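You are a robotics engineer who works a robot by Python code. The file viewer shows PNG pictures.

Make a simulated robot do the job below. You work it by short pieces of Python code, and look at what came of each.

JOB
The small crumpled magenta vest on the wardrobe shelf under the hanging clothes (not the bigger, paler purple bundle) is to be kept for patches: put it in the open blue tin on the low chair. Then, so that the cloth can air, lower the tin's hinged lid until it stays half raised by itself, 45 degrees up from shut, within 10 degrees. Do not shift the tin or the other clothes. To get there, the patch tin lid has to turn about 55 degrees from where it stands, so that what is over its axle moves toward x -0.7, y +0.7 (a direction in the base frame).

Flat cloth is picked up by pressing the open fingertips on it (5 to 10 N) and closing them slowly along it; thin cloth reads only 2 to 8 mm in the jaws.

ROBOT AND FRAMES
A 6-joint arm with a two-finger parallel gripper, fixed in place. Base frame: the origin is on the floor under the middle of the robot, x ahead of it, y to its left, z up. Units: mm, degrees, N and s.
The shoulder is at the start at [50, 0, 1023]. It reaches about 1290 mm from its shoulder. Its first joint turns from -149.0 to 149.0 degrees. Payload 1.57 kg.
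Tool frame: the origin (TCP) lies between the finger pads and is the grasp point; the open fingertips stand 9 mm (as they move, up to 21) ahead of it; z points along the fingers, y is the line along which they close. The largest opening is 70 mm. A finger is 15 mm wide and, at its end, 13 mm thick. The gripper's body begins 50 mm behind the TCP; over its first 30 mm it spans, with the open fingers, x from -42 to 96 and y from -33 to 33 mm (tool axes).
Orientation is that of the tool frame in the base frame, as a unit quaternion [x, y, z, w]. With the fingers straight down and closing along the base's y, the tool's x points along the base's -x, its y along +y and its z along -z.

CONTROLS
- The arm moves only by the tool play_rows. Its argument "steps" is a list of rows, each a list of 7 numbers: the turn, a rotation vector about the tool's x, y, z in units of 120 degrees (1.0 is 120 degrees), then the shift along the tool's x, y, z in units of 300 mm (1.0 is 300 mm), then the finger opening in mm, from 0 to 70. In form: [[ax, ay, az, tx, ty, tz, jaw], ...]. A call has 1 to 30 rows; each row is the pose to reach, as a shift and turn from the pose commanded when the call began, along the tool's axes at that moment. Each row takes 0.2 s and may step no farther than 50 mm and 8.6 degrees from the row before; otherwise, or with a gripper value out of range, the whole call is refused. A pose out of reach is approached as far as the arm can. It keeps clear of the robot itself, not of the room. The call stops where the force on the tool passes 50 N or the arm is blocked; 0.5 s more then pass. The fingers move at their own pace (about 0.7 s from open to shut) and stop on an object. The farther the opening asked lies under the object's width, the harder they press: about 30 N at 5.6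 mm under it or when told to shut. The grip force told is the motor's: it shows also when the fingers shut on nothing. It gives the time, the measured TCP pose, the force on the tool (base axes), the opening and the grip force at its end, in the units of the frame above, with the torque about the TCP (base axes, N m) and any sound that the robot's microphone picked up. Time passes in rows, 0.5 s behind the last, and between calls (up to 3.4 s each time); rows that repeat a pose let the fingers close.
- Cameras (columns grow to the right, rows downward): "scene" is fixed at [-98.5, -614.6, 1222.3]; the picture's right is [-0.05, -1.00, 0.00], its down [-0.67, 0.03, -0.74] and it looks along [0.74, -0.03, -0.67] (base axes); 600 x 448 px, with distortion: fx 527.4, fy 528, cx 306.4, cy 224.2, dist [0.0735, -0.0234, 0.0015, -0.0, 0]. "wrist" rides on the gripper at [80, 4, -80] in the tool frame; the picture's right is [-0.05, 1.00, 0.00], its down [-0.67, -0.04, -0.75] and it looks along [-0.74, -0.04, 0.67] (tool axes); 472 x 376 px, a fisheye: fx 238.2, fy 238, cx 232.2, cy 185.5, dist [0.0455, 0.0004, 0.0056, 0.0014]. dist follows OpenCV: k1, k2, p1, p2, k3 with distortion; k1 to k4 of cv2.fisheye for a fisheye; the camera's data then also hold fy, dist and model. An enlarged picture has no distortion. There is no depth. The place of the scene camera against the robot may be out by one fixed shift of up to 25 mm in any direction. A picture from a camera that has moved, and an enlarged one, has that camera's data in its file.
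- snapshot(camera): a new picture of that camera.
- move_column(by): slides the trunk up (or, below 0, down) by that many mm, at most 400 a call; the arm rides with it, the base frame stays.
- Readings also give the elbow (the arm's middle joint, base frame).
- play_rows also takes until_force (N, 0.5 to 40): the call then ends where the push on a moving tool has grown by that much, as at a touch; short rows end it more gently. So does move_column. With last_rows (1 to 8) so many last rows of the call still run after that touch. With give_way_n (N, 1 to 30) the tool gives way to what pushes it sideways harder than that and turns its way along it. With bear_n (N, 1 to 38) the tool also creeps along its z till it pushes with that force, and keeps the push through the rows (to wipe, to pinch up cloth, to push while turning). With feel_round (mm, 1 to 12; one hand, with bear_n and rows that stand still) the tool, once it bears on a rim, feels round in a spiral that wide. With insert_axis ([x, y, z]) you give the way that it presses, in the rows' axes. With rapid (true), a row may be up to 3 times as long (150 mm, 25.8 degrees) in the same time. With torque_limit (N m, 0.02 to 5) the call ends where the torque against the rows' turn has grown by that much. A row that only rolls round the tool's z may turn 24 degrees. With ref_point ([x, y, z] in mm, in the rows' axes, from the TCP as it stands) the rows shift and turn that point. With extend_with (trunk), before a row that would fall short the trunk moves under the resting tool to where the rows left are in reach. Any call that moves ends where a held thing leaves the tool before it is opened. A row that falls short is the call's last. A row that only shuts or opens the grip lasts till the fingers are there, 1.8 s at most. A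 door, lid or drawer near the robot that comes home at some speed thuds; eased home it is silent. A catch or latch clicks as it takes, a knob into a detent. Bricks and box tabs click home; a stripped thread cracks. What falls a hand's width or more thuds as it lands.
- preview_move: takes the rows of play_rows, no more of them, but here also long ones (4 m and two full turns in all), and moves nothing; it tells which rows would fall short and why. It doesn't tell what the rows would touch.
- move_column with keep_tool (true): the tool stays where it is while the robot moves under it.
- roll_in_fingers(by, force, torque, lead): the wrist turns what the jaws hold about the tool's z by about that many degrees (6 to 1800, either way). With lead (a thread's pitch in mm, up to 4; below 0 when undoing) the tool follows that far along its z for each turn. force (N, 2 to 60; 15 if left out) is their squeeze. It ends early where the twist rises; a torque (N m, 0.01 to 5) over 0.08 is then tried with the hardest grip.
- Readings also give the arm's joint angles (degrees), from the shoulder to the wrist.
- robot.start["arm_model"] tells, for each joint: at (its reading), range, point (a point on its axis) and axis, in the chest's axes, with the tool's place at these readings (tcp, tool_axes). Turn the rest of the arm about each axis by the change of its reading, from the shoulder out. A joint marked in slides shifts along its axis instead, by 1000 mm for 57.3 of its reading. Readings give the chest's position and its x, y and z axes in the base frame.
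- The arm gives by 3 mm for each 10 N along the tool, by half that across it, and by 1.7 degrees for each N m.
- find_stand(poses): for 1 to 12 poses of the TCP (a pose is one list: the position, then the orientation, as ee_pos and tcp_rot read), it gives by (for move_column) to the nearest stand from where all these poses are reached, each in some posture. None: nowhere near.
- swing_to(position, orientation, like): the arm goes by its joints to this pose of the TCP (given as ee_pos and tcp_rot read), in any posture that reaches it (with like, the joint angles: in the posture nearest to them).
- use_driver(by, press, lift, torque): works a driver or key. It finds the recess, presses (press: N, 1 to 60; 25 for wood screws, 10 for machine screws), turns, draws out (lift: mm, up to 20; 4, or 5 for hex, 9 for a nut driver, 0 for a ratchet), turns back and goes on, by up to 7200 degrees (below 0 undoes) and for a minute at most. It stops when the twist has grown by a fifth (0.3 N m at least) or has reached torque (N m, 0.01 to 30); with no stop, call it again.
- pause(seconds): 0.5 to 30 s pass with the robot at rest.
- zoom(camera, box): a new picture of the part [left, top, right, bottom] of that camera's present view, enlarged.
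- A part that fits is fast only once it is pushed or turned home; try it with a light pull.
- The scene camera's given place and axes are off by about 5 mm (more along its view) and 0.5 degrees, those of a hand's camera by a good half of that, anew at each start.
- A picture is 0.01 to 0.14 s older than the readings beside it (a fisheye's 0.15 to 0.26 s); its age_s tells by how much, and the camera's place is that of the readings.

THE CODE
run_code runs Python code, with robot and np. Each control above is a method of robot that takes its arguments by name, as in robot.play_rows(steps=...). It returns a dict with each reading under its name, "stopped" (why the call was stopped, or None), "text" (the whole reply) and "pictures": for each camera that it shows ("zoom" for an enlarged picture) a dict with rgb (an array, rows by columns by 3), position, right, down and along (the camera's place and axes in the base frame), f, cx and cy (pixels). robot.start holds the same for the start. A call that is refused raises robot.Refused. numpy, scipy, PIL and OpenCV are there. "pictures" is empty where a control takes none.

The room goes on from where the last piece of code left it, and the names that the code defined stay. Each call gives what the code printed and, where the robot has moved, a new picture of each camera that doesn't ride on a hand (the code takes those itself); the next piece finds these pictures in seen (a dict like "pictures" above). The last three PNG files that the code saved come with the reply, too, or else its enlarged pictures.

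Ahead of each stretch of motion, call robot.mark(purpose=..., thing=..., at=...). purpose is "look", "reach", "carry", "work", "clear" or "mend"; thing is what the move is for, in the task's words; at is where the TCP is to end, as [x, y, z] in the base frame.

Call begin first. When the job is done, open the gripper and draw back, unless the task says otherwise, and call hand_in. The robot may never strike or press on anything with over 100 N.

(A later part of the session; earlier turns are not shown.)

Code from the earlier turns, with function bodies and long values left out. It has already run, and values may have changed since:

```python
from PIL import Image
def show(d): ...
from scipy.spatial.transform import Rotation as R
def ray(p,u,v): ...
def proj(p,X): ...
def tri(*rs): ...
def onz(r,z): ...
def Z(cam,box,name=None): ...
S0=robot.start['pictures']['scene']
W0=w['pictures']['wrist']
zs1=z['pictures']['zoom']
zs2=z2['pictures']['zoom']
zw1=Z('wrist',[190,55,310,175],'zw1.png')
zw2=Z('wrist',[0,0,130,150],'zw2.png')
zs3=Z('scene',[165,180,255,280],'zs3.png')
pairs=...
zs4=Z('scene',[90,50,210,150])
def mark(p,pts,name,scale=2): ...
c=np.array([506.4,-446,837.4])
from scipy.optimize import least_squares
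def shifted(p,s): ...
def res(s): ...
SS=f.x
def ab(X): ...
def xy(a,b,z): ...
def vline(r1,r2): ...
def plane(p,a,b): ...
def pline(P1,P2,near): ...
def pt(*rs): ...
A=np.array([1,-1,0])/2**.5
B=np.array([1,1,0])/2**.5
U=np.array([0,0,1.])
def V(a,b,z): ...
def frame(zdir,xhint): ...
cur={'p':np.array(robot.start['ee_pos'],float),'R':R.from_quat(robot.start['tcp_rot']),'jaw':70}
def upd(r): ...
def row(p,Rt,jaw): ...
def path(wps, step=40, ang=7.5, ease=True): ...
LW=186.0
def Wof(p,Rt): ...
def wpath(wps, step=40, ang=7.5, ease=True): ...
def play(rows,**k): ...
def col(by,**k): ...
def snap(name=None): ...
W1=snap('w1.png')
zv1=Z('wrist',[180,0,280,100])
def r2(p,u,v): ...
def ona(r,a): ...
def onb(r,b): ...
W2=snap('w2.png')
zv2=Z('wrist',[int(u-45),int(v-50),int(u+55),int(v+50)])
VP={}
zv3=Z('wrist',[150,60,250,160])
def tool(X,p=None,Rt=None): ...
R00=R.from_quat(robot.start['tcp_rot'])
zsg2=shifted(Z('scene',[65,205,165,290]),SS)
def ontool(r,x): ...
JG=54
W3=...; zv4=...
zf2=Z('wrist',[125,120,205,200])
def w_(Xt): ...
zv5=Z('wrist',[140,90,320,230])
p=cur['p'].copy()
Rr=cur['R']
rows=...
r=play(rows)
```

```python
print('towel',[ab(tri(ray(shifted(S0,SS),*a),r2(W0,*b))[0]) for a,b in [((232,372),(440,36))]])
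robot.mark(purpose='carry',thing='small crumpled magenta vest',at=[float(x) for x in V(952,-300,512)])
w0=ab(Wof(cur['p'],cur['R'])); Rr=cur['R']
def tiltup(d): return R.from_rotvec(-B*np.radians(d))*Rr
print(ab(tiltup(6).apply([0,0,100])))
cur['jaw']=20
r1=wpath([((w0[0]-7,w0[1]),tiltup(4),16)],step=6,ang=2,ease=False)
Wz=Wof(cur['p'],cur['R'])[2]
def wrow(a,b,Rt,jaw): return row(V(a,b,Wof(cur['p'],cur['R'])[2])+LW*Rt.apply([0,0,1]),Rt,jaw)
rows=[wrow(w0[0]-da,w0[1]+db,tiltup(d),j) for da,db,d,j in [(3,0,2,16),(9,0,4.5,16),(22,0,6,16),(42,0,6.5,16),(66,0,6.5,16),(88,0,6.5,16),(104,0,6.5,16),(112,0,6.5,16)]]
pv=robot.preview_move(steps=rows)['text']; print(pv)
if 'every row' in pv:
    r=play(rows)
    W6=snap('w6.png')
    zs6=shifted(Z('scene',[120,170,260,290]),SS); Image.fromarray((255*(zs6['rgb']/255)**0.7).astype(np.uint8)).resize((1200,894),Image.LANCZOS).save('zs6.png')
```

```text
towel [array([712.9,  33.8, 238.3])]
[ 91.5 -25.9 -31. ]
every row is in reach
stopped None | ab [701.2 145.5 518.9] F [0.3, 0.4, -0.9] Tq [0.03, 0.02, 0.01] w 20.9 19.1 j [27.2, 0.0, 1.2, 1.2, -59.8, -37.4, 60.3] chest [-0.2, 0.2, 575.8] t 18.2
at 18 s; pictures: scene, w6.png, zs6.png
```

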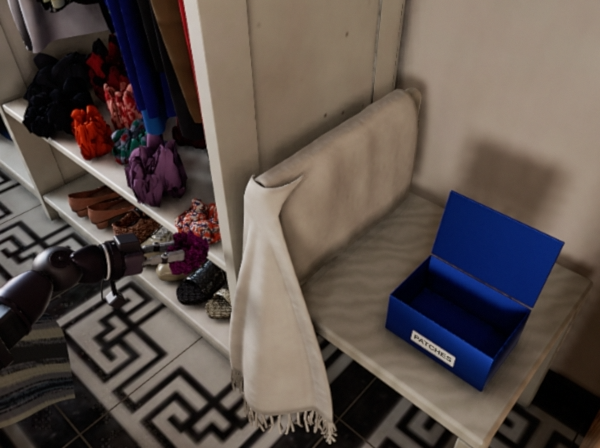

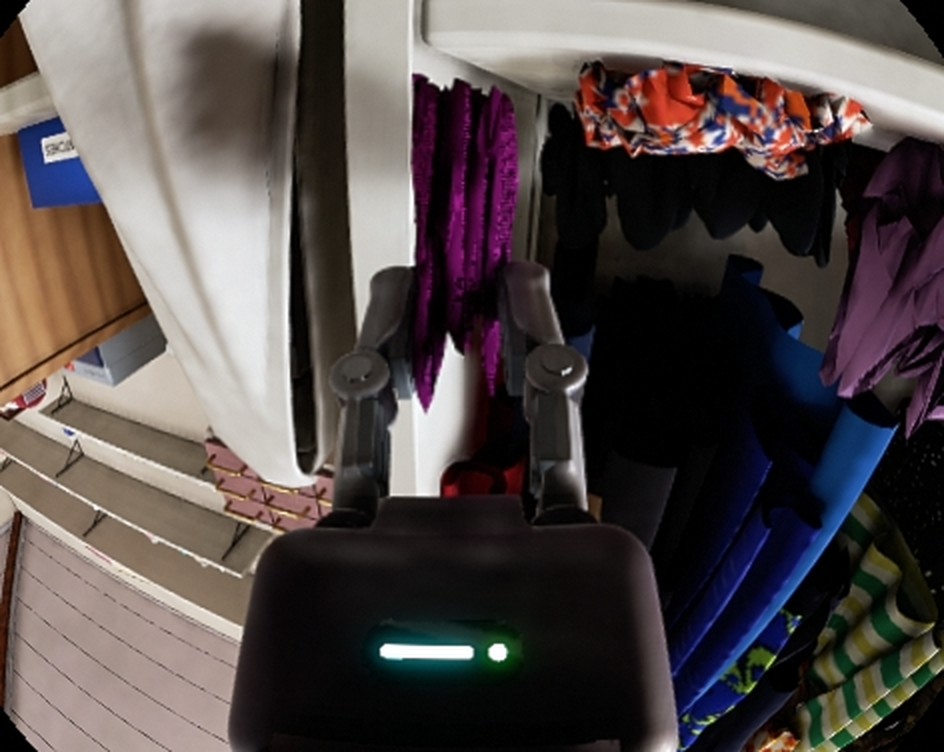

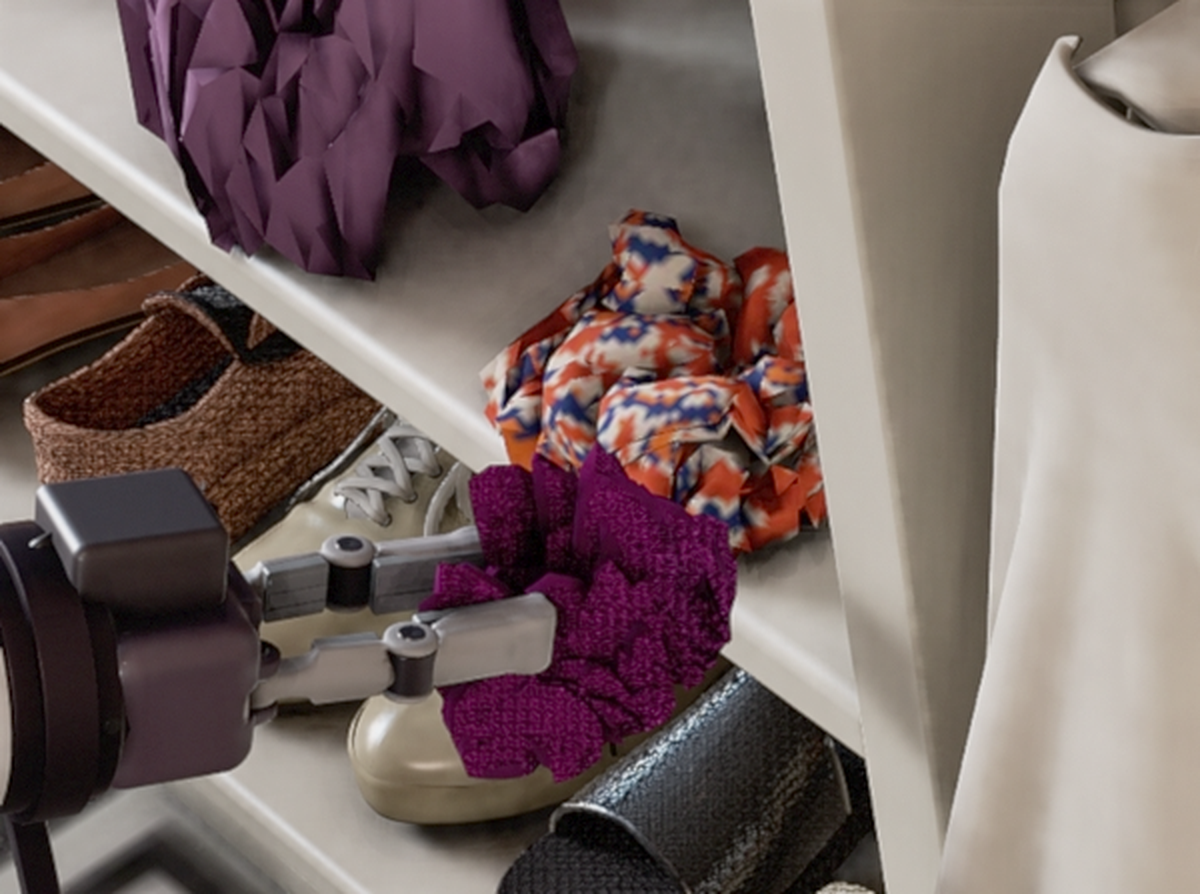

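```python
def ontooly(r,y):
    o,d=r; o=cur['R'].inv().apply(o-cur['p']); d=cur['R'].inv().apply(d); return (o+d*(y-o[1])/d[1]).round(1)
print('knuckle',ontooly(r2(zs6,410,636),-20),ontooly(r2(zs6,346,545),20),'tip',ontooly(r2(zs6,553,640),-23))
for uv,y in [((597,447),3),((728,525),5),((736,580),-5),((730,640),-10),((668,718),-10),((560,780),-10),((470,775),-10),((420,605),-10),((470,475),10)]:
    print(uv,ontooly(r2(zs6,*uv),y))
S0s=shifted(S0,SS)
# towel: silhouettes from three places
for uv in [(280,215),(292,250),(305,300),(322,360),(335,425)]:
    print(uv,[ona(ray(S0s,*uv),a) for a in (700,740,780)])
for uv in [(185,235),(222,150),(240,60),(250,10)]:
    print(uv,[onb(r2(W0,*uv),b) for b in (-30,-60,-90)])
for uv in [(178,445),(140,350),(120,200),(117,50)]:
    print(uv,[ona(r2(W1,*uv),a) for a in (720,760,800)])
print('seat back corners',ab(onz(ray(shifted(zs2,SS),232,45),438)),ab(onz(ray(shifted(zs2,SS),562,208),438)))
```

```text
knuckle [-11.5 -20.  -19.1] [-12.3  20.  -20. ] tip [ -6.2 -23.   16. ]
(597, 447) [-42.8   3.   34.1]
(728, 525) [-13.1   5.   74.1]
(736, 580) [-2.9 -5.  73.1]
(730, 640) [ 11.8 -10.   71.2]
(668, 718) [ 33.1 -10.   56.9]
(560, 780) [ 46.8 -10.   29.4]
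(470, 775) [ 40.3 -10.    5. ]
(420, 605) [-12.8 -10.  -12.9]
(470, 475) [-34.7  10.    5.3]
(280, 215) [array([ 700. , -146. ,  782.6]), array([ 740. , -104.3,  732.4]), array([780. , -62.6, 682.2])]
(292, 250) [array([ 700. , -164.8,  735.9]), array([ 740. , -125.3,  680.1]), array([780. , -85.9, 624.3])]
(305, 300) [array([ 700. , -186.5,  657.6]), array([ 740. , -149.7,  592.4]), array([ 780. , -112.9,  527.1])]
(322, 360) [array([ 700. , -219. ,  553.1]), array([ 740. , -186.1,  475.3]), array([ 780. , -153.2,  397.4])]
(335, 425) [array([ 700. , -249.6,  408.8]), array([ 740. , -220.4,  313.6]), array([ 780. , -191.2,  218.3])]
(185, 235) [array([724.3, -30. , 796.3]), array([898.9, -60. , 606.8]), array([1073.4,  -90. ,  417.4])]
(222, 150) [array([685. , -30. , 803.8]), array([798.1, -60. , 626.2]), array([911.2, -90. , 448.6])]
(240, 60) [array([648.2, -30. , 834.4]), array([703.6, -60. , 704.7]), array([759.1, -90. , 574.9])]
(250, 10) [array([636.2, -30. , 845.4]), array([672.9, -60. , 732.8]), array([709.6, -90. , 620.1])]
(178, 445) [array([720. ,  46.2, 687. ]), array([760. ,   8.7, 692.2]), array([800. , -28.8, 697.4])]
(140, 350) [array([720. ,  22.4, 648.7]), array([760. , -21.6, 643.5]), array([800. , -65.5, 638.3])]
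(120, 200) [array([720. ,  -4.2, 576.5]), array([760. , -55.3, 551.8]), array([ 800. , -106.4,  527.1])]
(117, 50) [array([720. , -41.7, 472.6]), array([ 760. , -102.9,  419.8]), array([ 800. , -164.2,  367. ])]
seat back corners [1230.2  -31.4  438. ] [1235.2 -431.9  438. ]
at 18 s; pictures: none, as the robot has not moved
```

```python
from scipy.interpolate import CubicSpline
from scipy.spatial.transform import Slerp
def spath(ws,Rend,jaw_end,rot_u=(0,1),step=42,ang=7.5):
    # smooth curve of the wrist centre through ws, orientation blended along it
    W0_=ab(Wof(cur['p'],cur['R'])); P=np.array([W0_[:2]]+[list(w) for w in ws],float)
    s=np.r_[0,np.cumsum(np.linalg.norm(np.diff(P,axis=0),axis=1))]; s/=s[-1]
    cs=CubicSpline(s,P,bc_type='natural'); sl=Slerp([0,1],R.concatenate([cur['R'],Rend]))
    for n in range(3,31):
        out=[];poses=[(cur['p'],cur['R'])]
        for i in range(1,n+1):
            u=i/n; u=0.5*u+0.5*(3*u*u-2*u**3)
            f=float(np.clip((u-rot_u[0])/(rot_u[1]-rot_u[0]),0,1)); Rt=sl(f); w=cs(u)
            p=V(w[0],w[1],Wof(cur['p'],cur['R'])[2])+LW*Rt.apply([0,0,1]); poses.append((p,Rt))
            out.append(row(p,Rt,cur['jaw']+u*(jaw_end-cur['jaw'])))
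        if all(np.linalg.norm(b[0]-a[0])<=step and np.degrees((a[1].inv()*b[1]).magnitude())<=ang for a,b in zip(poses,poses[1:])): break
    return out,poses
Rd=frame(-U,-A)
col(815-Wof(cur['p'],cur['R'])[2])
rows,poses=spath([(540,20),(620,-150),(780,-265),(950,-300)],Rd,16,rot_u=(0,0.75),step=45)
for p,Rt in poses:
    pts=np.array([ab(p+Rt.apply(q)) for q in [(-43,0,34),(-13,0,75),(33,0,60),(55,0,25)]])
    print(ab(p),'amax',pts[:,0].max(),'zmin',pts[:,2].min())
pv=robot.preview_move(steps=rows)['text']; print(len(rows),pv)
```

```text
stopped None | ab [702.9 146.4 758.4] F [0.1, -0.4, -0.2] Tq [-0.01, -0.01, 0.02] w 20.9 18.5 j [27.2, 0.0, 1.2, 1.2, -59.7, -37.5, 60.2] chest [-0.8, 0.3, 815.6] t 21.3
[702.9 146.4 758.4] amax 775.8 zmin 698.6
[699.2 124.4 748.9] amax 771.6 zmin 688.8
[694.2  96.9 737.4] amax 765.5 zmin 677.2
[688.1  64.7 724.2] amax 757.8 zmin 664.2
[682.   28.7 709.9] amax 749.3 zmin 648.9
[677.2 -10.2 695.4] amax 741.3 zmin 631.6
[675.7 -50.9 681. ] amax 735.5 zmin 615.0
[678.3 -92.  667.7] amax 733.0 zmin 600.1
[ 685.3 -131.9  655.8] amax 739.3 zmin 587.5
[ 697.  -168.8  645.8] amax 749.9 zmin 577.7
[ 713.  -201.4  638.2] amax 764.0 zmin 570.4
[ 732.5 -228.5  633. ] amax 781.0 zmin 561.7
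[ 754.4 -249.8  630.2] amax 799.8 zmin 556.4
[ 782.5 -266.   629.7] amax 825.5 zmin 554.7
[ 823.7 -278.7  629.7] amax 866.7 zmin 554.7
[ 862.2 -287.2  629.7] amax 905.2 zmin 554.7
[ 896.7 -292.9  629.7] amax 939.7 zmin 554.7
[ 926.3 -297.   629.7] amax 969.3 zmin 554.7
[ 950.  -300.   629.7] amax 993.0 zmin 554.7
18 every row is in reach
at 21 s; pictures: scene
```

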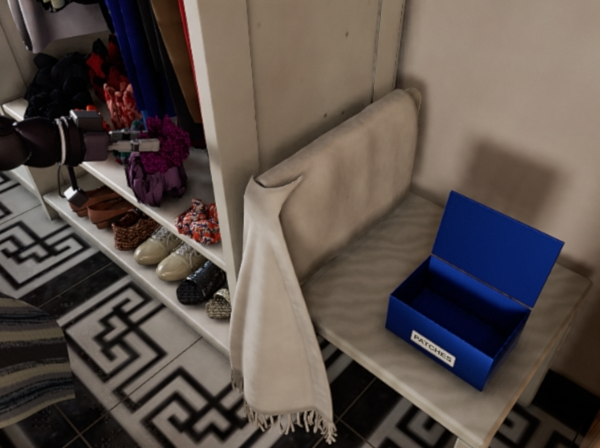

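```python
rows,poses=spath([(526,20),(605,-155),(775,-268),(950,-300)],Rd,16,rot_u=(0,0.72),step=45)
print([ (ab(p)[1],np.array([ab(p+Rt.apply(q)) for q in [(-43,0,34),(-13,0,75),(33,0,60),(55,0,25)]])[:,0].max()) for p,Rt in poses[:11]])
pv=robot.preview_move(steps=rows)['text']; print(len(rows),pv)
if 'every row' in pv:
    play(rows)
    W7=snap('w7.png')
    zs7=shifted(Z('scene',[360,130,600,400]),SS); Image.fromarray((255*(zs7['rgb']/255)**0.8).astype(np.uint8)).resize((1200,894),Image.LANCZOS).save('zs7.png')
```

```text
[(np.float64(146.4), np.float64(775.8)), (np.float64(124.1), np.float64(769.1)), (np.float64(96.1), np.float64(760.0)), (np.float64(63.4), np.float64(748.8)), (np.float64(26.7), np.float64(736.7)), (np.float64(-13.1), np.float64(725.5)), (np.float64(-55.0), np.float64(717.3)), (np.float64(-97.4), np.float64(714.2)), (np.float64(-138.1), np.float64(720.4)), (np.float64(-175.2), np.float64(731.1)), (np.float64(-207.0), np.float64(745.9))]
18 every row is in reach
stopped None | ab [ 946.7 -300.4  629.2] F [0.0, 0.0, 0.1] Tq [0.01, 0.01, -0.03] w 20.6 19.2 j [65.2, 0.0, 14.0, 14.0, -0.3, -89.7, -19.8] chest [-0.8, 0.3, 815.7] t 25.4
at 25 s; pictures: scene, w7.png, zs7.png
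```

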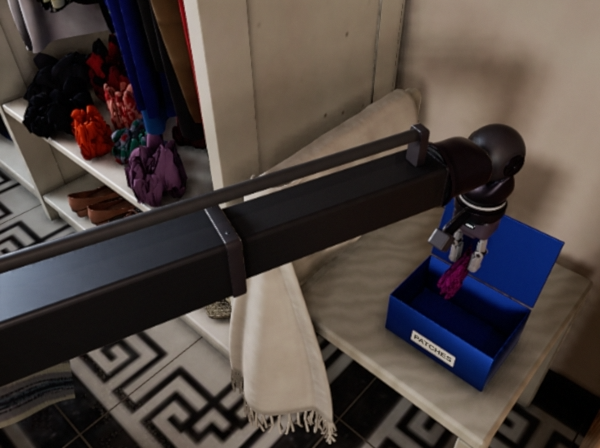

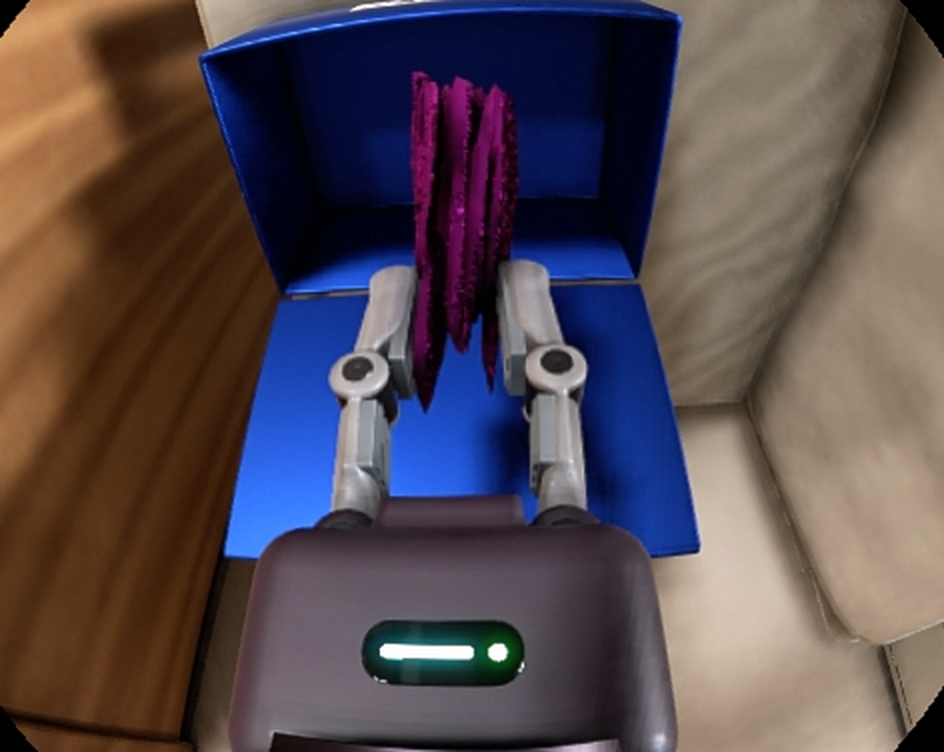

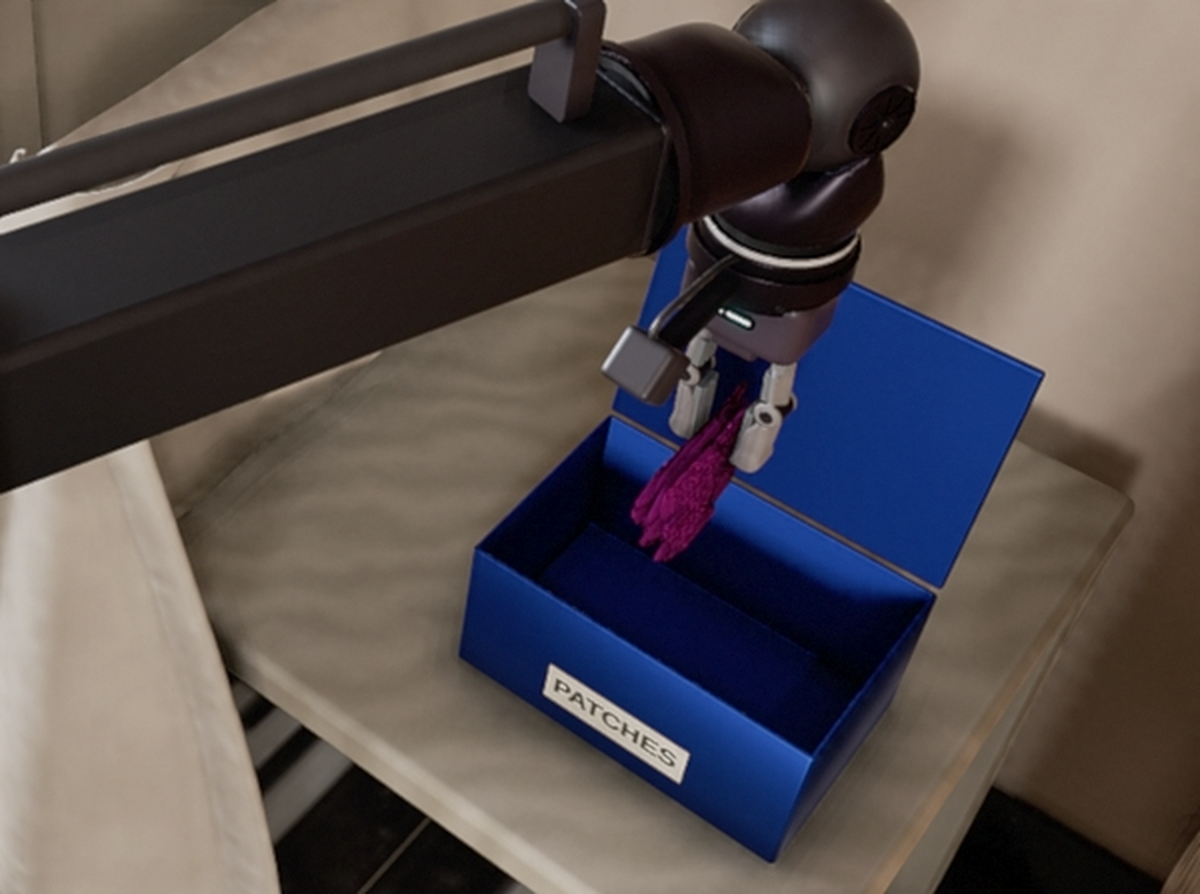

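```python
s2=shifted(zs2,SS)
w7={'FRt':(201,57),'FLt':(682,17),'BRt':(284,292),'BLt':(639,277),'lidL':(700,552)}
T2={}
for k,uv in w7.items():
    X,e=tri(r2(W7,*uv),ray(zw2,*pairs[k][1])); X2,e2=tri(r2(W7,*uv),ray(s2,*pairs[k][0])); T2[k]=X; print(k,ab(X),e,ab(X2),e2)
X,e=tri(r2(W7,223,555),ray(s2,512,135)); print('lidR',ab(X),e)
for a,b in [((418,72),(660,562)),((497,86),(630,517))]:
    X,e=tri(r2(W7,*a),r2(zs7,*b)); print('vest',ab(X),e)
print('floor back',ab(tri(r2(W7,599,198),r2(zs7,590,522))[0]))
print(ab(W7['position']),robot.pause.__doc__ if False else '')
for uv in [(357,370),(556,362)]: print(ontool(r2(W7,*uv),11))
X,e=tri(r2(W7,357,370),r2(zs7,765,417)); print('knuckle',tool(X),e)
```

```text
FRt [ 887.9 -403.7  513.6] [0.9, 0.9] [ 884.  -392.7  531.5] [2.2, 2.2]
FLt [ 885.9 -215.6  516.1] [0.8, 0.8] [ 886.1 -212.2  522.2] [5.0, 5.0]
BRt [1019.  -405.8  509.8] [1.1, 1.1] [ 999.4 -392.1  536.5] [1.5, 1.5]
BLt [1014.5 -214.5  515.2] [0.5, 0.5] [1004.4 -215.4  530.7] [5.0, 5.0]
lidL [1039.4 -214.4  650.6] [2.0, 2.0] [1044.  -207.9  650.1] [4.9, 4.9]
lidR [1026.2 -394.   659.9] [4.7, 4.7]
vest [ 890.  -304.2  587.4] [5.2, 5.2]
vest [ 892.1 -285.2  600. ] [5.6, 5.6]
floor back [1002.4 -218.1  449.9]
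[ 866.1 -294.9  709.2] 
[ 11.  -21.3 -16.5]
[ 11.   18.7 -16.5]
knuckle [ 26.3 -15.1 -33. ] [1.8, 1.8]
at 25 s; pictures: none, as the robot has not moved
```

```python
# tool pose belonging to each wrist picture
Rc0=np.array([W0['right'],W0['down'],W0['along']]).T
Mrot=R00.as_matrix().T@Rc0; Mpos=R00.inv().apply(W0['position']-c)
def toolpose(p):
    Rc=np.array([p['right'],p['down'],p['along']]).T; Rt=Rc@Mrot.T
    return np.array(p['position'])-Rt@Mpos,Rt
def adj(p,dp,dr,wrist):
    q=dict(p); Rc=np.array([p['right'],p['down'],p['along']]).T
    if wrist: q['position']=np.array(p['position'])+toolpose(p)[1]@dp
    else: q['position']=np.array(S0['position'])+dp
    Rc=Rc@R.from_rotvec(np.radians(dr)).as_matrix()
    q['right'],q['down'],q['along']=Rc.T; return q
h=lambda uv:(np.array(uv)+0.5)/2-0.5
obs=[] # (point name, pic, uv, wrist?)
for k,(a,b) in pairs.items():
    if k!='labTL' and k!='labTR': obs+=[(k,zs2,np.array(a),0),(k,zw2,np.array(b),1)]
for k,uv in w7.items(): obs.append((k,W7,h(uv),1))
obs+=[('lidR',W7,h((223,555)),1),('lidR',zs2,np.array((512,135)),0)]
obs+=[('FRt',W1,h((23,265)),1),('FRb',W1,h((35,196)),1),('FRb',zs2,np.array((360,410)),0),('lidR',W1,h((104,383)),1),('FRt',W2,h((11,377)),1),('FRb',W2,h((17,305)),1),('lidR',W2,h((106,479)),1),('FRt',W6,h((33,208)),1)]
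obs+=[('tipB',zs3,np.array((325,358)),0),('tipB',zw1,np.array((143,152)),1),('tipB',zv1,h((309,108)),1),('tipB',zv3,h((535,508)),1)]
obs+=[('topL',zv1,h((325,678)),1),('topL',zv2,h((273,748)),1),('topL',zv4,h((356,590)),1),('topM',zv1,h((486,822)),1),('topM',zv2,h((502,762)),1),('topM',zv4,h((614,480)),1)]
obs+=[('tw1',zs1,np.array((417,168)),0),('tw1',W0,np.array((140.5,138.5)),1),('tw2',zs1,np.array((529,169)),0),('tw2',W0,np.array((84,143)),1)]
kn=[(W0,69.6,1,-1,zs4,(941,538),0),(W0,69.6,1,1,zs4,(287,561),0),(W0,69.6,1,-1,W0,(236,413),1),(W0,69.6,1,1,W0,(688,402),1),
    (W2,69.6,-1,-1,zsg2,(1047,529),0),(W6,20.9,-1,-1,zs6,(410,636),0),(W6,20.9,-1,1,zs6,(346,545),0),(W7,20.6,1,-1,zs7,(765,417),0),(W7,20.6,1,-1,W7,(357,370),1),(W7,20.6,1,1,W7,(556,362),1)]
names=sorted({o[0] for o in obs})
X0=np.array([tri(*[ray(o[1],*o[2]) for o in obs if o[0]==n])[0] for n in names])
def angres(p,uv,X):
    o,d=ray(p,*uv); v=X-o; v/=np.linalg.norm(v); e1=np.cross(d,[0.3,0.2,1]); e1/=np.linalg.norm(e1); e2=np.cross(d,e1)
    return np.degrees([v@e1,v@e2])
def res(x):
    sp,sr,wp,wr,kk=x[0:3],x[3:6],x[6:9],x[9:12],x[12:16]; P=x[16:].reshape(-1,3); r=[]
    for n,p,uv,wi in obs:
        q=adj(p,wp,wr,1) if wi else adj(p,sp,sr,0)
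        r+=list(angres(q,uv,P[names.index(n)])/(0.2 if wi else 0.05))
    for Wp,jaw,sx,sy,p,uv,wi in kn:
        tp,Rt=toolpose(Wp); X=tp+Rt@np.array([sx*kk[0],sy*(jaw/2+kk[1]),kk[2] if jaw>60 else kk[3]])
        q=adj(p,wp,wr,1) if wi else adj(p,sp,sr,0)
        r+=list(angres(q,h(uv),X)/(0.25 if wi else 0.08))
    r+=list(sp/14)+list(sr/0.4)+list(wp/2.5)+list(wr/0.3)+list((kk-[10,9,-28,-17])/2)
    return np.array(r)
f=least_squares(res,np.r_[SS,np.zeros(9),10,9,-28,-17,X0.ravel()],loss='soft_l1')
x=f.x; print(x[:16].round(2)); print(np.abs(f.fun).round(1))
BA={n:X for n,X in zip(names,x[16:].reshape(-1,3))}
for n in names: print(n,ab(BA[n]))
SC=lambda p:adj(p,x_ba[0:3],x_ba[3:6],0); WC=lambda p:adj(p,x_ba[6:9],x_ba[9:12],1); x_ba=x.copy()
```

```text
[ -3.57   5.33 -14.77   0.     0.25   0.42  -1.56   0.75  -1.89   0.08
  -0.33  -0.07   9.02  10.08 -28.39 -17.27]
[0.1 0.  0.7 0.8 0.5 0.  0.1 0.1 0.4 0.5 0.4 0.3 0.8 0.2 0.2 0.3 0.1 0.1
 0.  0.2 0.  0.6 1.3 0.3 0.3 0.7 0.3 0.2 0.  1.  0.6 0.1 0.3 0.6 0.  0.5
 0.1 0.5 0.1 0.1 0.2 0.6 0.  0.1 0.7 0.4 0.4 0.3 0.2 1.1 0.2 0.7 1.2 1.2
 0.2 0.4 0.2 0.4 0.1 0.1 0.2 0.4 0.7 0.4 0.8 0.3 1.3 0.4 0.5 0.3 0.9 0.
 1.3 0.2 0.  0.  0.  0.  0.4 0.5 0.2 1.9 1.3 0.2 0.  0.1 0.3 0.6 0.3 0.6
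 0.3 0.2 0.4 0.3 0.5 0.2 0.3 0.  0.1 0.1 0.2 0.6 0.3 0.4 1.1 0.  0.6 1.
 0.6 0.3 0.8 0.3 1.1 0.2 0.5 0.5 0.2 0.1]
BLt [1015.  -216.4  519.2]
BRt [1014.6 -403.2  518.9]
FLb [ 888.1 -216.7  427.9]
FLt [ 887.7 -216.1  519.2]
FRb [ 887.2 -404.4  432.4]
FRt [ 887.4 -402.6  519.4]
lidL [1038.2 -216.7  654.4]
lidR [1037.8 -404.4  654.7]
tipB [782.5 122.8 449.4]
topL [796.9 121.1 525.6]
topM [842.4 138.1 525.6]
tw1 [808.3  17.4 697.9]
tw2 [861.6 -43.  697.8]
at 25 s; pictures: none, as the robot has not moved
```

```python
for a,b in [((418,72),(660,562)),((497,86),(630,517)),((427,412),(742,385))]:
    X,e=tri(r2(WC(W7),*a),r2(SC(zs7),*b)); print('vest',ab(X),tool(X),e)
tp,Rt6=toolpose(W6)
for uv,y in [((597,447),3),((728,525),5),((736,580),-5),((730,640),-10),((668,718),-10),((560,780),-10),((470,775),-10)]:
    o,d=r2(SC(zs6),*uv); o=Rt6.T@(o-tp); d=Rt6.T@d; print(uv,(o+d*(y-o[1])/d[1]).round(1))
```

```text
vest [ 896.9 -308.9  573.4] [49.9 -8.3 55.7] [1.8, 1.8]
vest [ 899.3 -288.2  586.7] [47.6 12.2 42.3] [1.4, 1.4]
vest [ 939.4 -306.8  656.5] [  7.2  -6.7 -27.3] [0.4, 0.4]
(597, 447) [-39.9   3.   37.1]
(728, 525) [-9.4  5.  77.9]
(736, 580) [ 1.2 -5.  76.9]
(730, 640) [ 16.1 -10.   74.9]
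(668, 718) [ 37.7 -10.   60.3]
(560, 780) [ 51.4 -10.   32. ]
(470, 775) [ 44.7 -10.    7.1]
at 25 s; pictures: none, as the robot has not moved
```

```python
p=cur['p'].copy();Rr=cur['R']
play([row(p+V(5,-4,0),Rr,16),row(p+V(9.5,-8,0),Rr,16)])
r=col(-103)
if not r['stopped'] and abs(r['force'][2])<2:
    r=col(-28,until_force=2.5)
print(r['text'])
W8=snap('w8.png')
zs8=Z('scene',[360,170,600,410]); Image.fromarray((255*(zs8['rgb']/255)**0.7).astype(np.uint8)).resize((1200,894),Image.LANCZOS).save('zs8.png')
```

```text
stopped None | ab [ 957.1 -308.5  629.4] F [0.5, 0.0, 0.2] Tq [0.02, 0.0, 0.0] w 20.6 18.9 j [65.5, 0.0, 14.4, 14.4, 0.0, -90.2, -20.1] chest [-0.7, 0.2, 815.7] t 26.0
stopped None | ab [ 955.8 -308.9  526. ] F [0.0, 0.1, 0.3] Tq [0.06, -0.04, 0.01] w 20.6 18.6 j [65.5, 0.0, 14.4, 14.4, 0.0, -90.1, -20.1] chest [-0.4, 1.4, 711.7] t 27.7
stopped the force on the tool changed by as much as was asked; the commanded pose is now the measured one | ab [ 955.3 -309.1  522.7] F [-0.5, 0.7, -0.6] Tq [0.01, -0.02, 0.0] w 20.6 18.3 j [65.5, 0.0, 14.4, 14.4, 0.0, -90.1, -20.1] chest [-0.5, -0.1, 707.1] t 29.0
clock: 29.0
ee_pos: [456.9, -894.1, 522.7]
tcp_rot: [0.386, 0.922, 0.0, -0.001]
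force: [-0.5, 0.7, -0.6]
torque: [0.01, -0.02, 0.0]
width: 20.6
finger_force: 18.3
joint angles: [65.5, 0.0, 14.4, 14.4, 0.0, -90.1, -20.1]
elbow: [413.8, -805.3, 706.4]
trunk travel left (down, up): [-202.0, 768.0]
chest position: [-0.5, -0.1, 707.1]
chest axes: [[1.0, 0.0, 0.0001], [0.0, 1.0, 0.0], [-0.0001, 0.0, 1.0]]
stopped: the force on the tool changed by as much as was asked; the commanded pose is now the measured one
at 29 s; pictures: scene, w8.png, zs8.png
```

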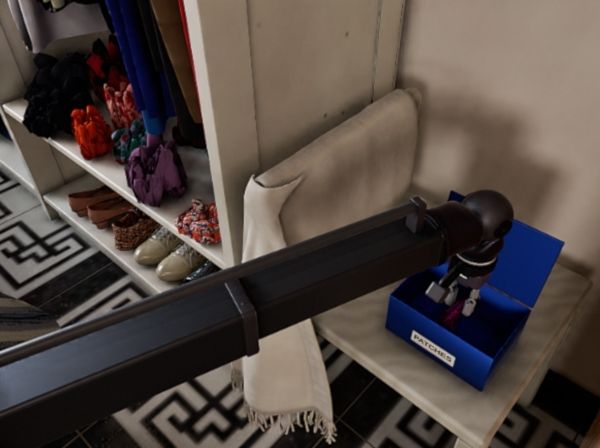

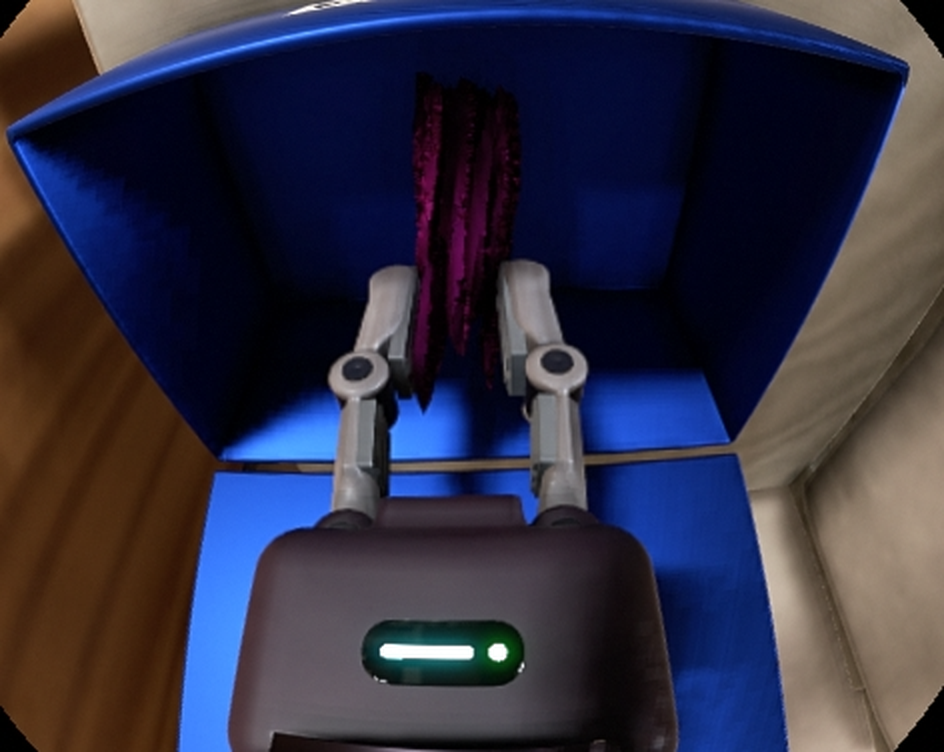

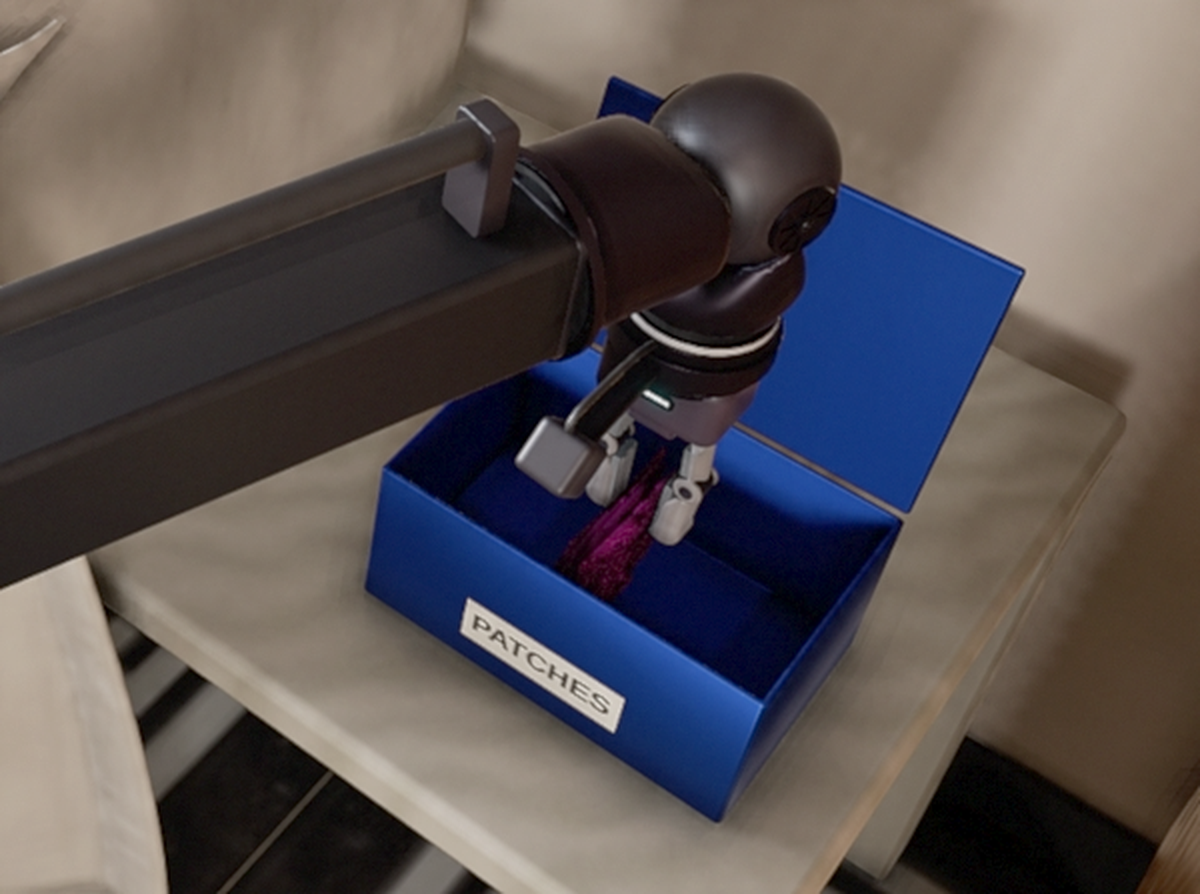

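```python
r=col(-17,until_force=5)
W8=snap('w8.png')
```

```text
stopped the force on the tool changed by as much as was asked; the commanded pose is now the measured one | ab [ 954.7 -309.1  520.4] F [-0.2, -0.3, 0.9] Tq [0.02, 0.0, -0.02] w 20.6 19.2 j [65.5, 0.0, 14.4, 14.4, 0.0, -90.1, -20.1] chest [-0.0, -0.2, 705.5] t 29.9
at 30 s; pictures: scene, w8.png
```

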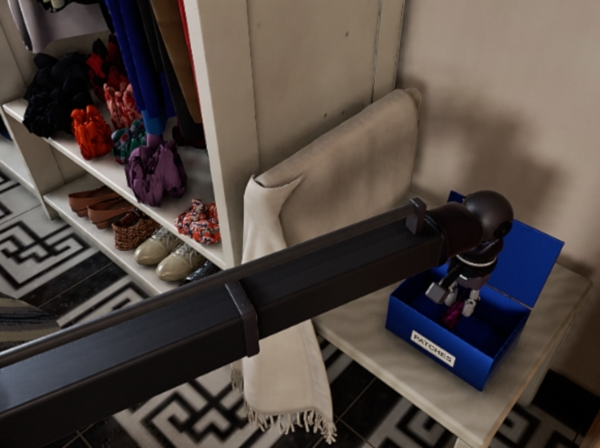

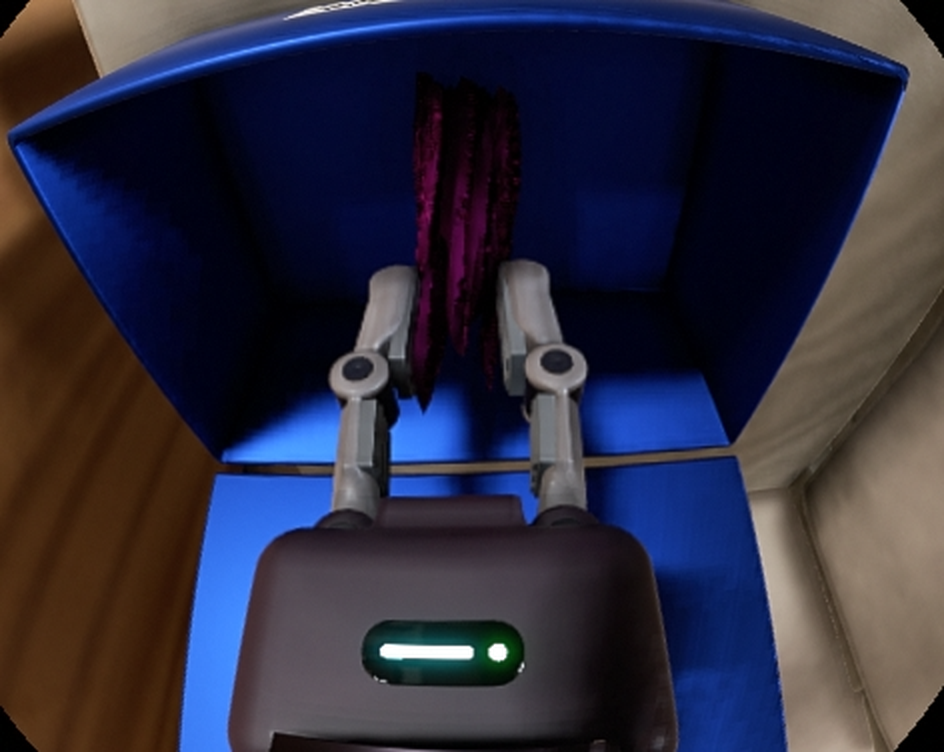

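```python
zw8=Z('wrist',[90,0,380,220]); g=(255*np.clip(zw8['rgb']/140,0,1)**0.55).astype(np.uint8); Image.fromarray(g).resize((g.shape[1]*2,g.shape[0]*2),Image.LANCZOS).save('zw8.png')
print(ab(tri(r2(WC(W7),599,198),r2(SC(zs7),590,522))[0]))
print(ona(r2(WC(W7),599,198),1013),ona(r2(WC(W8),668,292),1013),ona(r2(SC(zs7),590,522),1013))
print(ab(cur['p']+cur['R'].apply([0,0,78])))
```

```text
[1015.8 -218.1  430.5]
[1013.  -220.2  436.1] [1013.  -217.3  432.9] [1013.  -218.5  433.6]
[ 954.6 -309.2  442.4]
at 30 s; pictures: zw8.png
```

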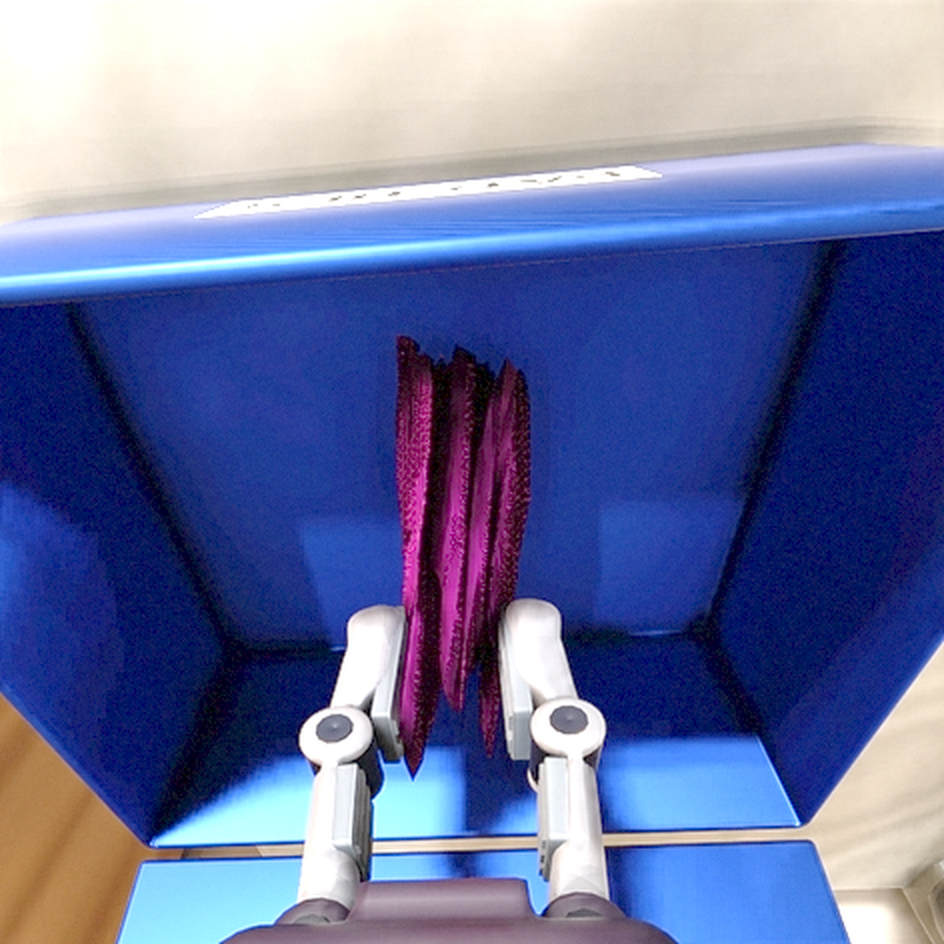

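```python
robot.mark(purpose='clear',thing='small crumpled magenta vest',at=[float(x) for x in cur['p']+U*100])
p=cur['p'].copy();Rr=cur['R']
play([row(p,Rr,34),row(p,Rr,50),row(p,Rr,64)])
col(805-Wof(cur['p'],cur['R'])[2])
W9=snap('w9.png')
zs9=Z('scene',[360,170,600,410]); Image.fromarray((255*(zs9['rgb']/255)**0.7).astype(np.uint8)).resize((1200,894),Image.LANCZOS).save('zs9.png')
```

```text
stopped None | ab [ 954.5 -309.4  520.3] F [0.0, 0.6, -0.3] Tq [0.0, 0.01, 0.01] w 63.4 0.0 j [65.5, 0.0, 14.4, 14.4, 0.0, -90.1, -20.1] chest [-0.0, -0.2, 705.6] t 31.3
stopped None | ab [ 954.5 -308.9  617.8] F [-0.3, 0.0, -0.1] Tq [0.02, 0.04, -0.02] w 63.4 0.0 j [65.5, 0.0, 14.4, 14.4, 0.0, -90.1, -20.1] chest [0.5, 0.1, 805.0] t 33.0
at 33 s; pictures: scene, w9.png, zs9.png
```

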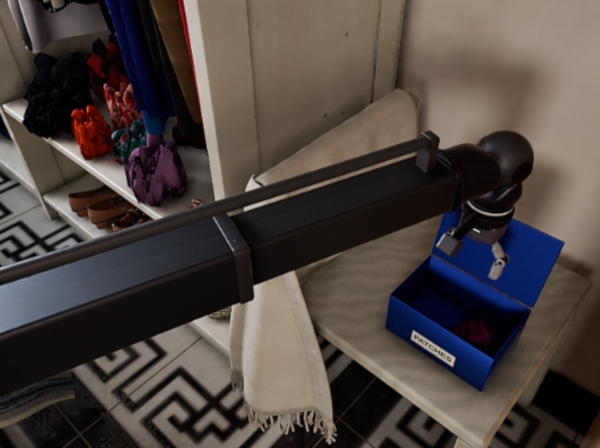

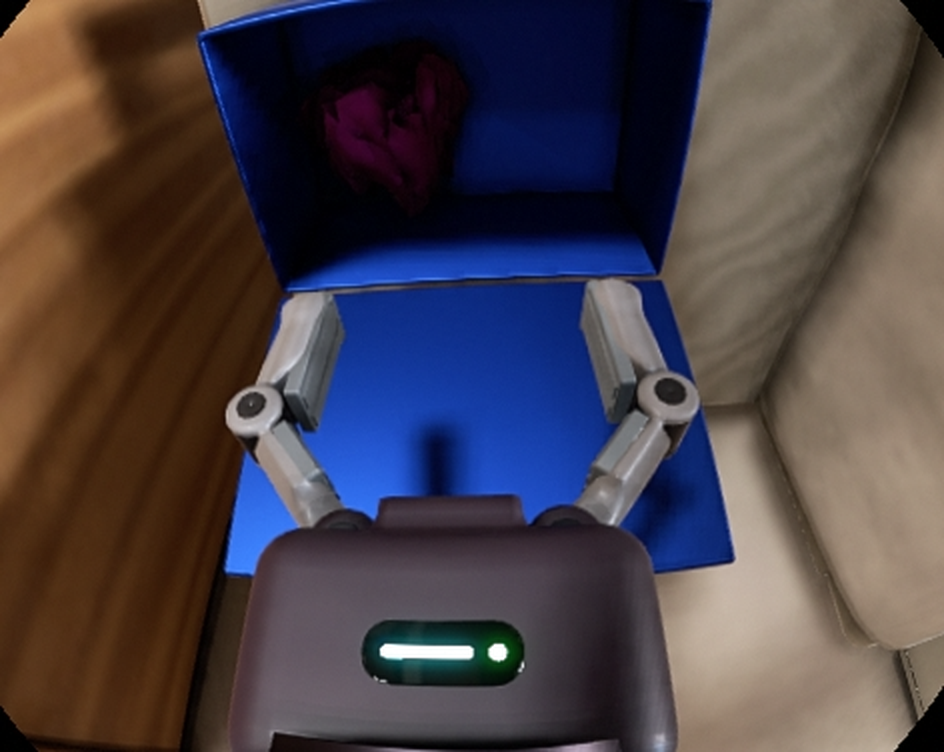

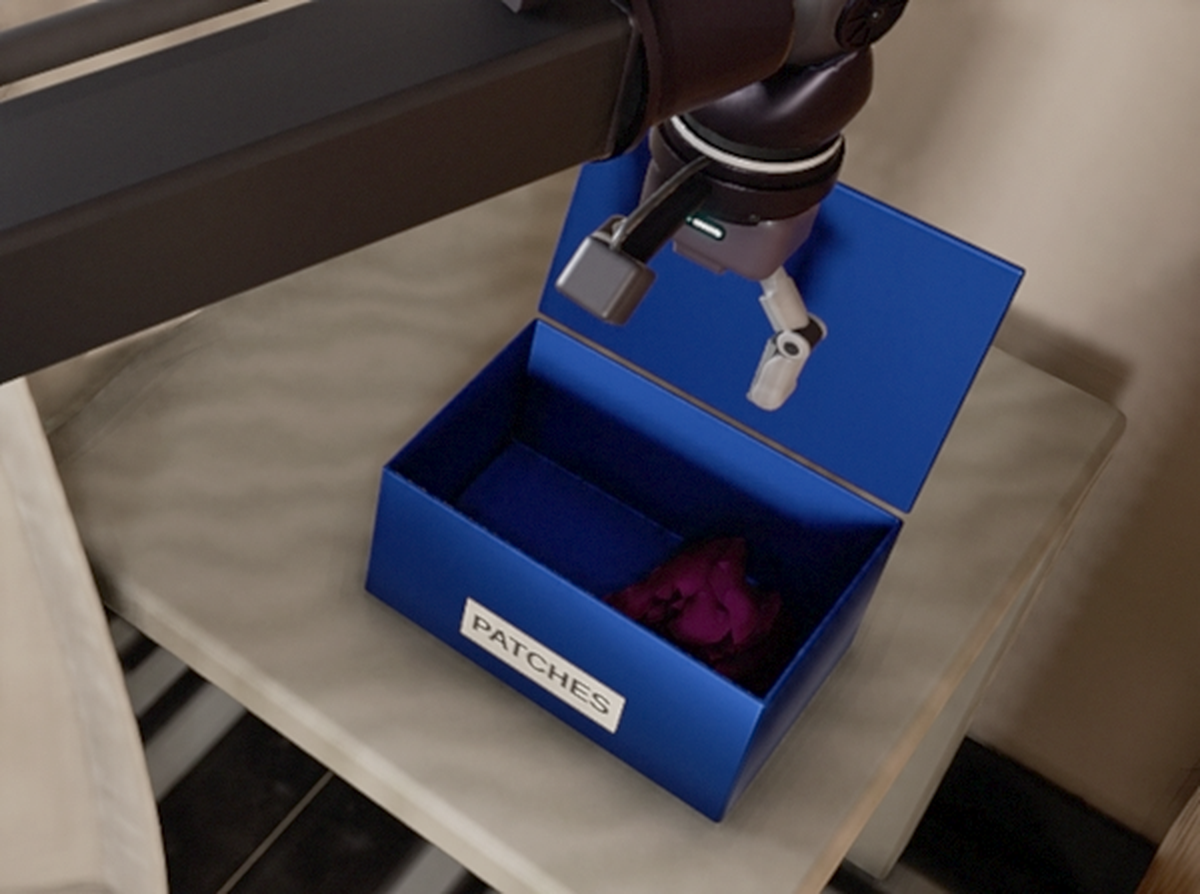

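```python
for nm,a,b in [('lid low R',(908,513),(216,474)),('lid low L',(539,311),(738,457)),('rim BR',(903,521),(222,463)),('rim BL',(538,319),(732,445))]:
    X,e=tri(r2(SC(zs9),*a),r2(WC(W8),*b)); print(nm,ab(X),e)
X,e=tri(r2(SC(zs9),1024,270),r2(WC(W9),225,574)); print('top R',ab(X),e)
from scipy.optimize import brentq
HA,HZ=1015.5,521.0; BC=-309.0; TH=2.0
al=np.radians(np.linspace(0,90,7))
tipP=np.array([[sx*7.0,sy*(6.5+6.5*np.cos(a_)),14.5+6.5*np.sin(a_)] for sx in(-1,1) for sy in(-1,1) for a_ in al])
Wz=Wof(cur['p'],cur['R'])[2]; print(Wz)
def Rlean(l): 
    l=np.radians(l); return frame(V(0,-np.sin(l),-np.cos(l)),-A)
def offs(l):   # tip points relative to the wrist centre, in (a,b,z)
    Q=Rlean(l).apply(tipP+[0,0,LW]); return np.c_[Q@A,Q@B,Q[:,2]]
def contact(l,th):
    Q=offs(l); n=np.array([np.sin(th),0,max(np.cos(th),0.05)]); return Q[np.argmin(Q@n)]
def pose_for(a,z,th):
    l=brentq(lambda l:Wz+contact(l,th)[2]-z,5,80); q=contact(l,th)
    return a-q[0],BC-Rlean(l).apply([0,0,LW+15])@B,l
def lidpt(thd,r):
    th=np.radians(thd); return HA-r*np.cos(th)+TH*np.sin(th),HZ+r*np.sin(th)+TH*np.cos(th),th
for thd in (100,90,80,70,60,50,45):
    r_=np.interp(thd,[45,100],[114,123]); a,z,th=lidpt(thd,r_); print(thd,round(a,1),round(z,1),np.round(pose_for(a,z,th),1))
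print(pose_for(1038,673,0.0))
```

```text
lid low R [1014.4 -404.6  523.7] [0.7, 0.7]
lid low L [1015.3 -216.   522.7] [0.7, 0.7]
rim BR [1014.4 -403.9  518.3] [0.2, 0.2]
rim BL [1015.5 -216.3  517.3] [0.6, 0.6]
top R [1039.7 -404.2  652.5] [1.0, 1.0]
803.7996276578175
100 1038.8 641.8 [1045.8 -177.1   41. ]
90 1017.5 642.4 [1024.5 -176.4   41.3]
80 996.7 639.3 [1003.7 -180.2   39.9]
70 977.0 632.7 [ 984.  -188.9   36.7]
60 959.0 622.9 [ 966.  -204.1   31.4]
50 943.2 610.2 [ 950.2 -230.5   23. ]
45 936.3 603.0 [ 943.3 -252.6   16.3]
(np.float64(1031.0), np.float64(-147.31368117684784), 53.55327044250474)
at 33 s; pictures: none, as the robot has not moved
```

```python
def lrow(a,b,l,jaw): return wrow(a,b,Rlean(l),jaw)
def bfor(l): return BC-Rlean(l).apply([0,0,LW+15])@B
seq=[(955,4,55),(956,11,42),(958,18.5,29),(962,26,16),(968,33.5,4),(977,41,0),(990,47.5,0),(1008,52.5,0),(1029,54,0),(1048,53,0),(1060,49,0),(1062,44.5,0),(1057,41.3,0)]
for a_,l,j in seq:
    Q=offs(l)+[a_,bfor(l),Wz]; print(a_,l,'tip a',Q[:,0].min().round(),Q[:,0].max().round(),'zmin',Q[:,2].min().round())
rows=[lrow(a_,bfor(l),l,j) for a_,l,j in seq]
pv=robot.preview_move(steps=rows)['text']; print(pv)
if 'every row' in pv:
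    a_,l,j=seq[-1]
    robot.mark(purpose='reach',thing="the tin's hinged lid",at=[float(x) for x in V(a_,bfor(l),Wz)+LW*Rlean(l).apply([0,0,1])])
    play(rows)
    W10=snap('w10.png')
    zs10=Z('scene',[360,150,600,390]); Image.fromarray((255*(zs10['rgb']/255)**0.7).astype(np.uint8)).resize((1200,894),Image.LANCZOS).save('zs10.png')
    print(ab(Wof(cur['p'],cur['R'])))
```

```text
955 4 tip a 948.0 962.0 zmin 597.0
956 11 tip a 949.0 963.0 zmin 599.0
958 18.5 tip a 951.0 965.0 zmin 605.0
962 26 tip a 955.0 969.0 zmin 614.0
968 33.5 tip a 961.0 975.0 zmin 627.0
977 41 tip a 970.0 984.0 zmin 642.0
990 47.5 tip a 983.0 997.0 zmin 657.0
1008 52.5 tip a 1001.0 1015.0 zmin 670.0
1029 54 tip a 1022.0 1036.0 zmin 674.0
1048 53 tip a 1041.0 1055.0 zmin 671.0
1060 49 tip a 1053.0 1067.0 zmin 661.0
1062 44.5 tip a 1055.0 1069.0 zmin 650.0
1057 41.3 tip a 1050.0 1064.0 zmin 642.0
every row is in reach
stopped None | ab [1058.1 -298.1  664.2] F [-0.9, 0.4, 0.0] Tq [0.01, -0.03, 0.01] w 0.3 24.7 j [56.7, 0.0, 16.2, 16.2, -40.7, -82.3, -8.7] chest [-0.5, -0.8, 805.6] t 36.1
[1058.2 -175.3  803.9]
at 36 s; pictures: scene, w10.png, zs10.png
```

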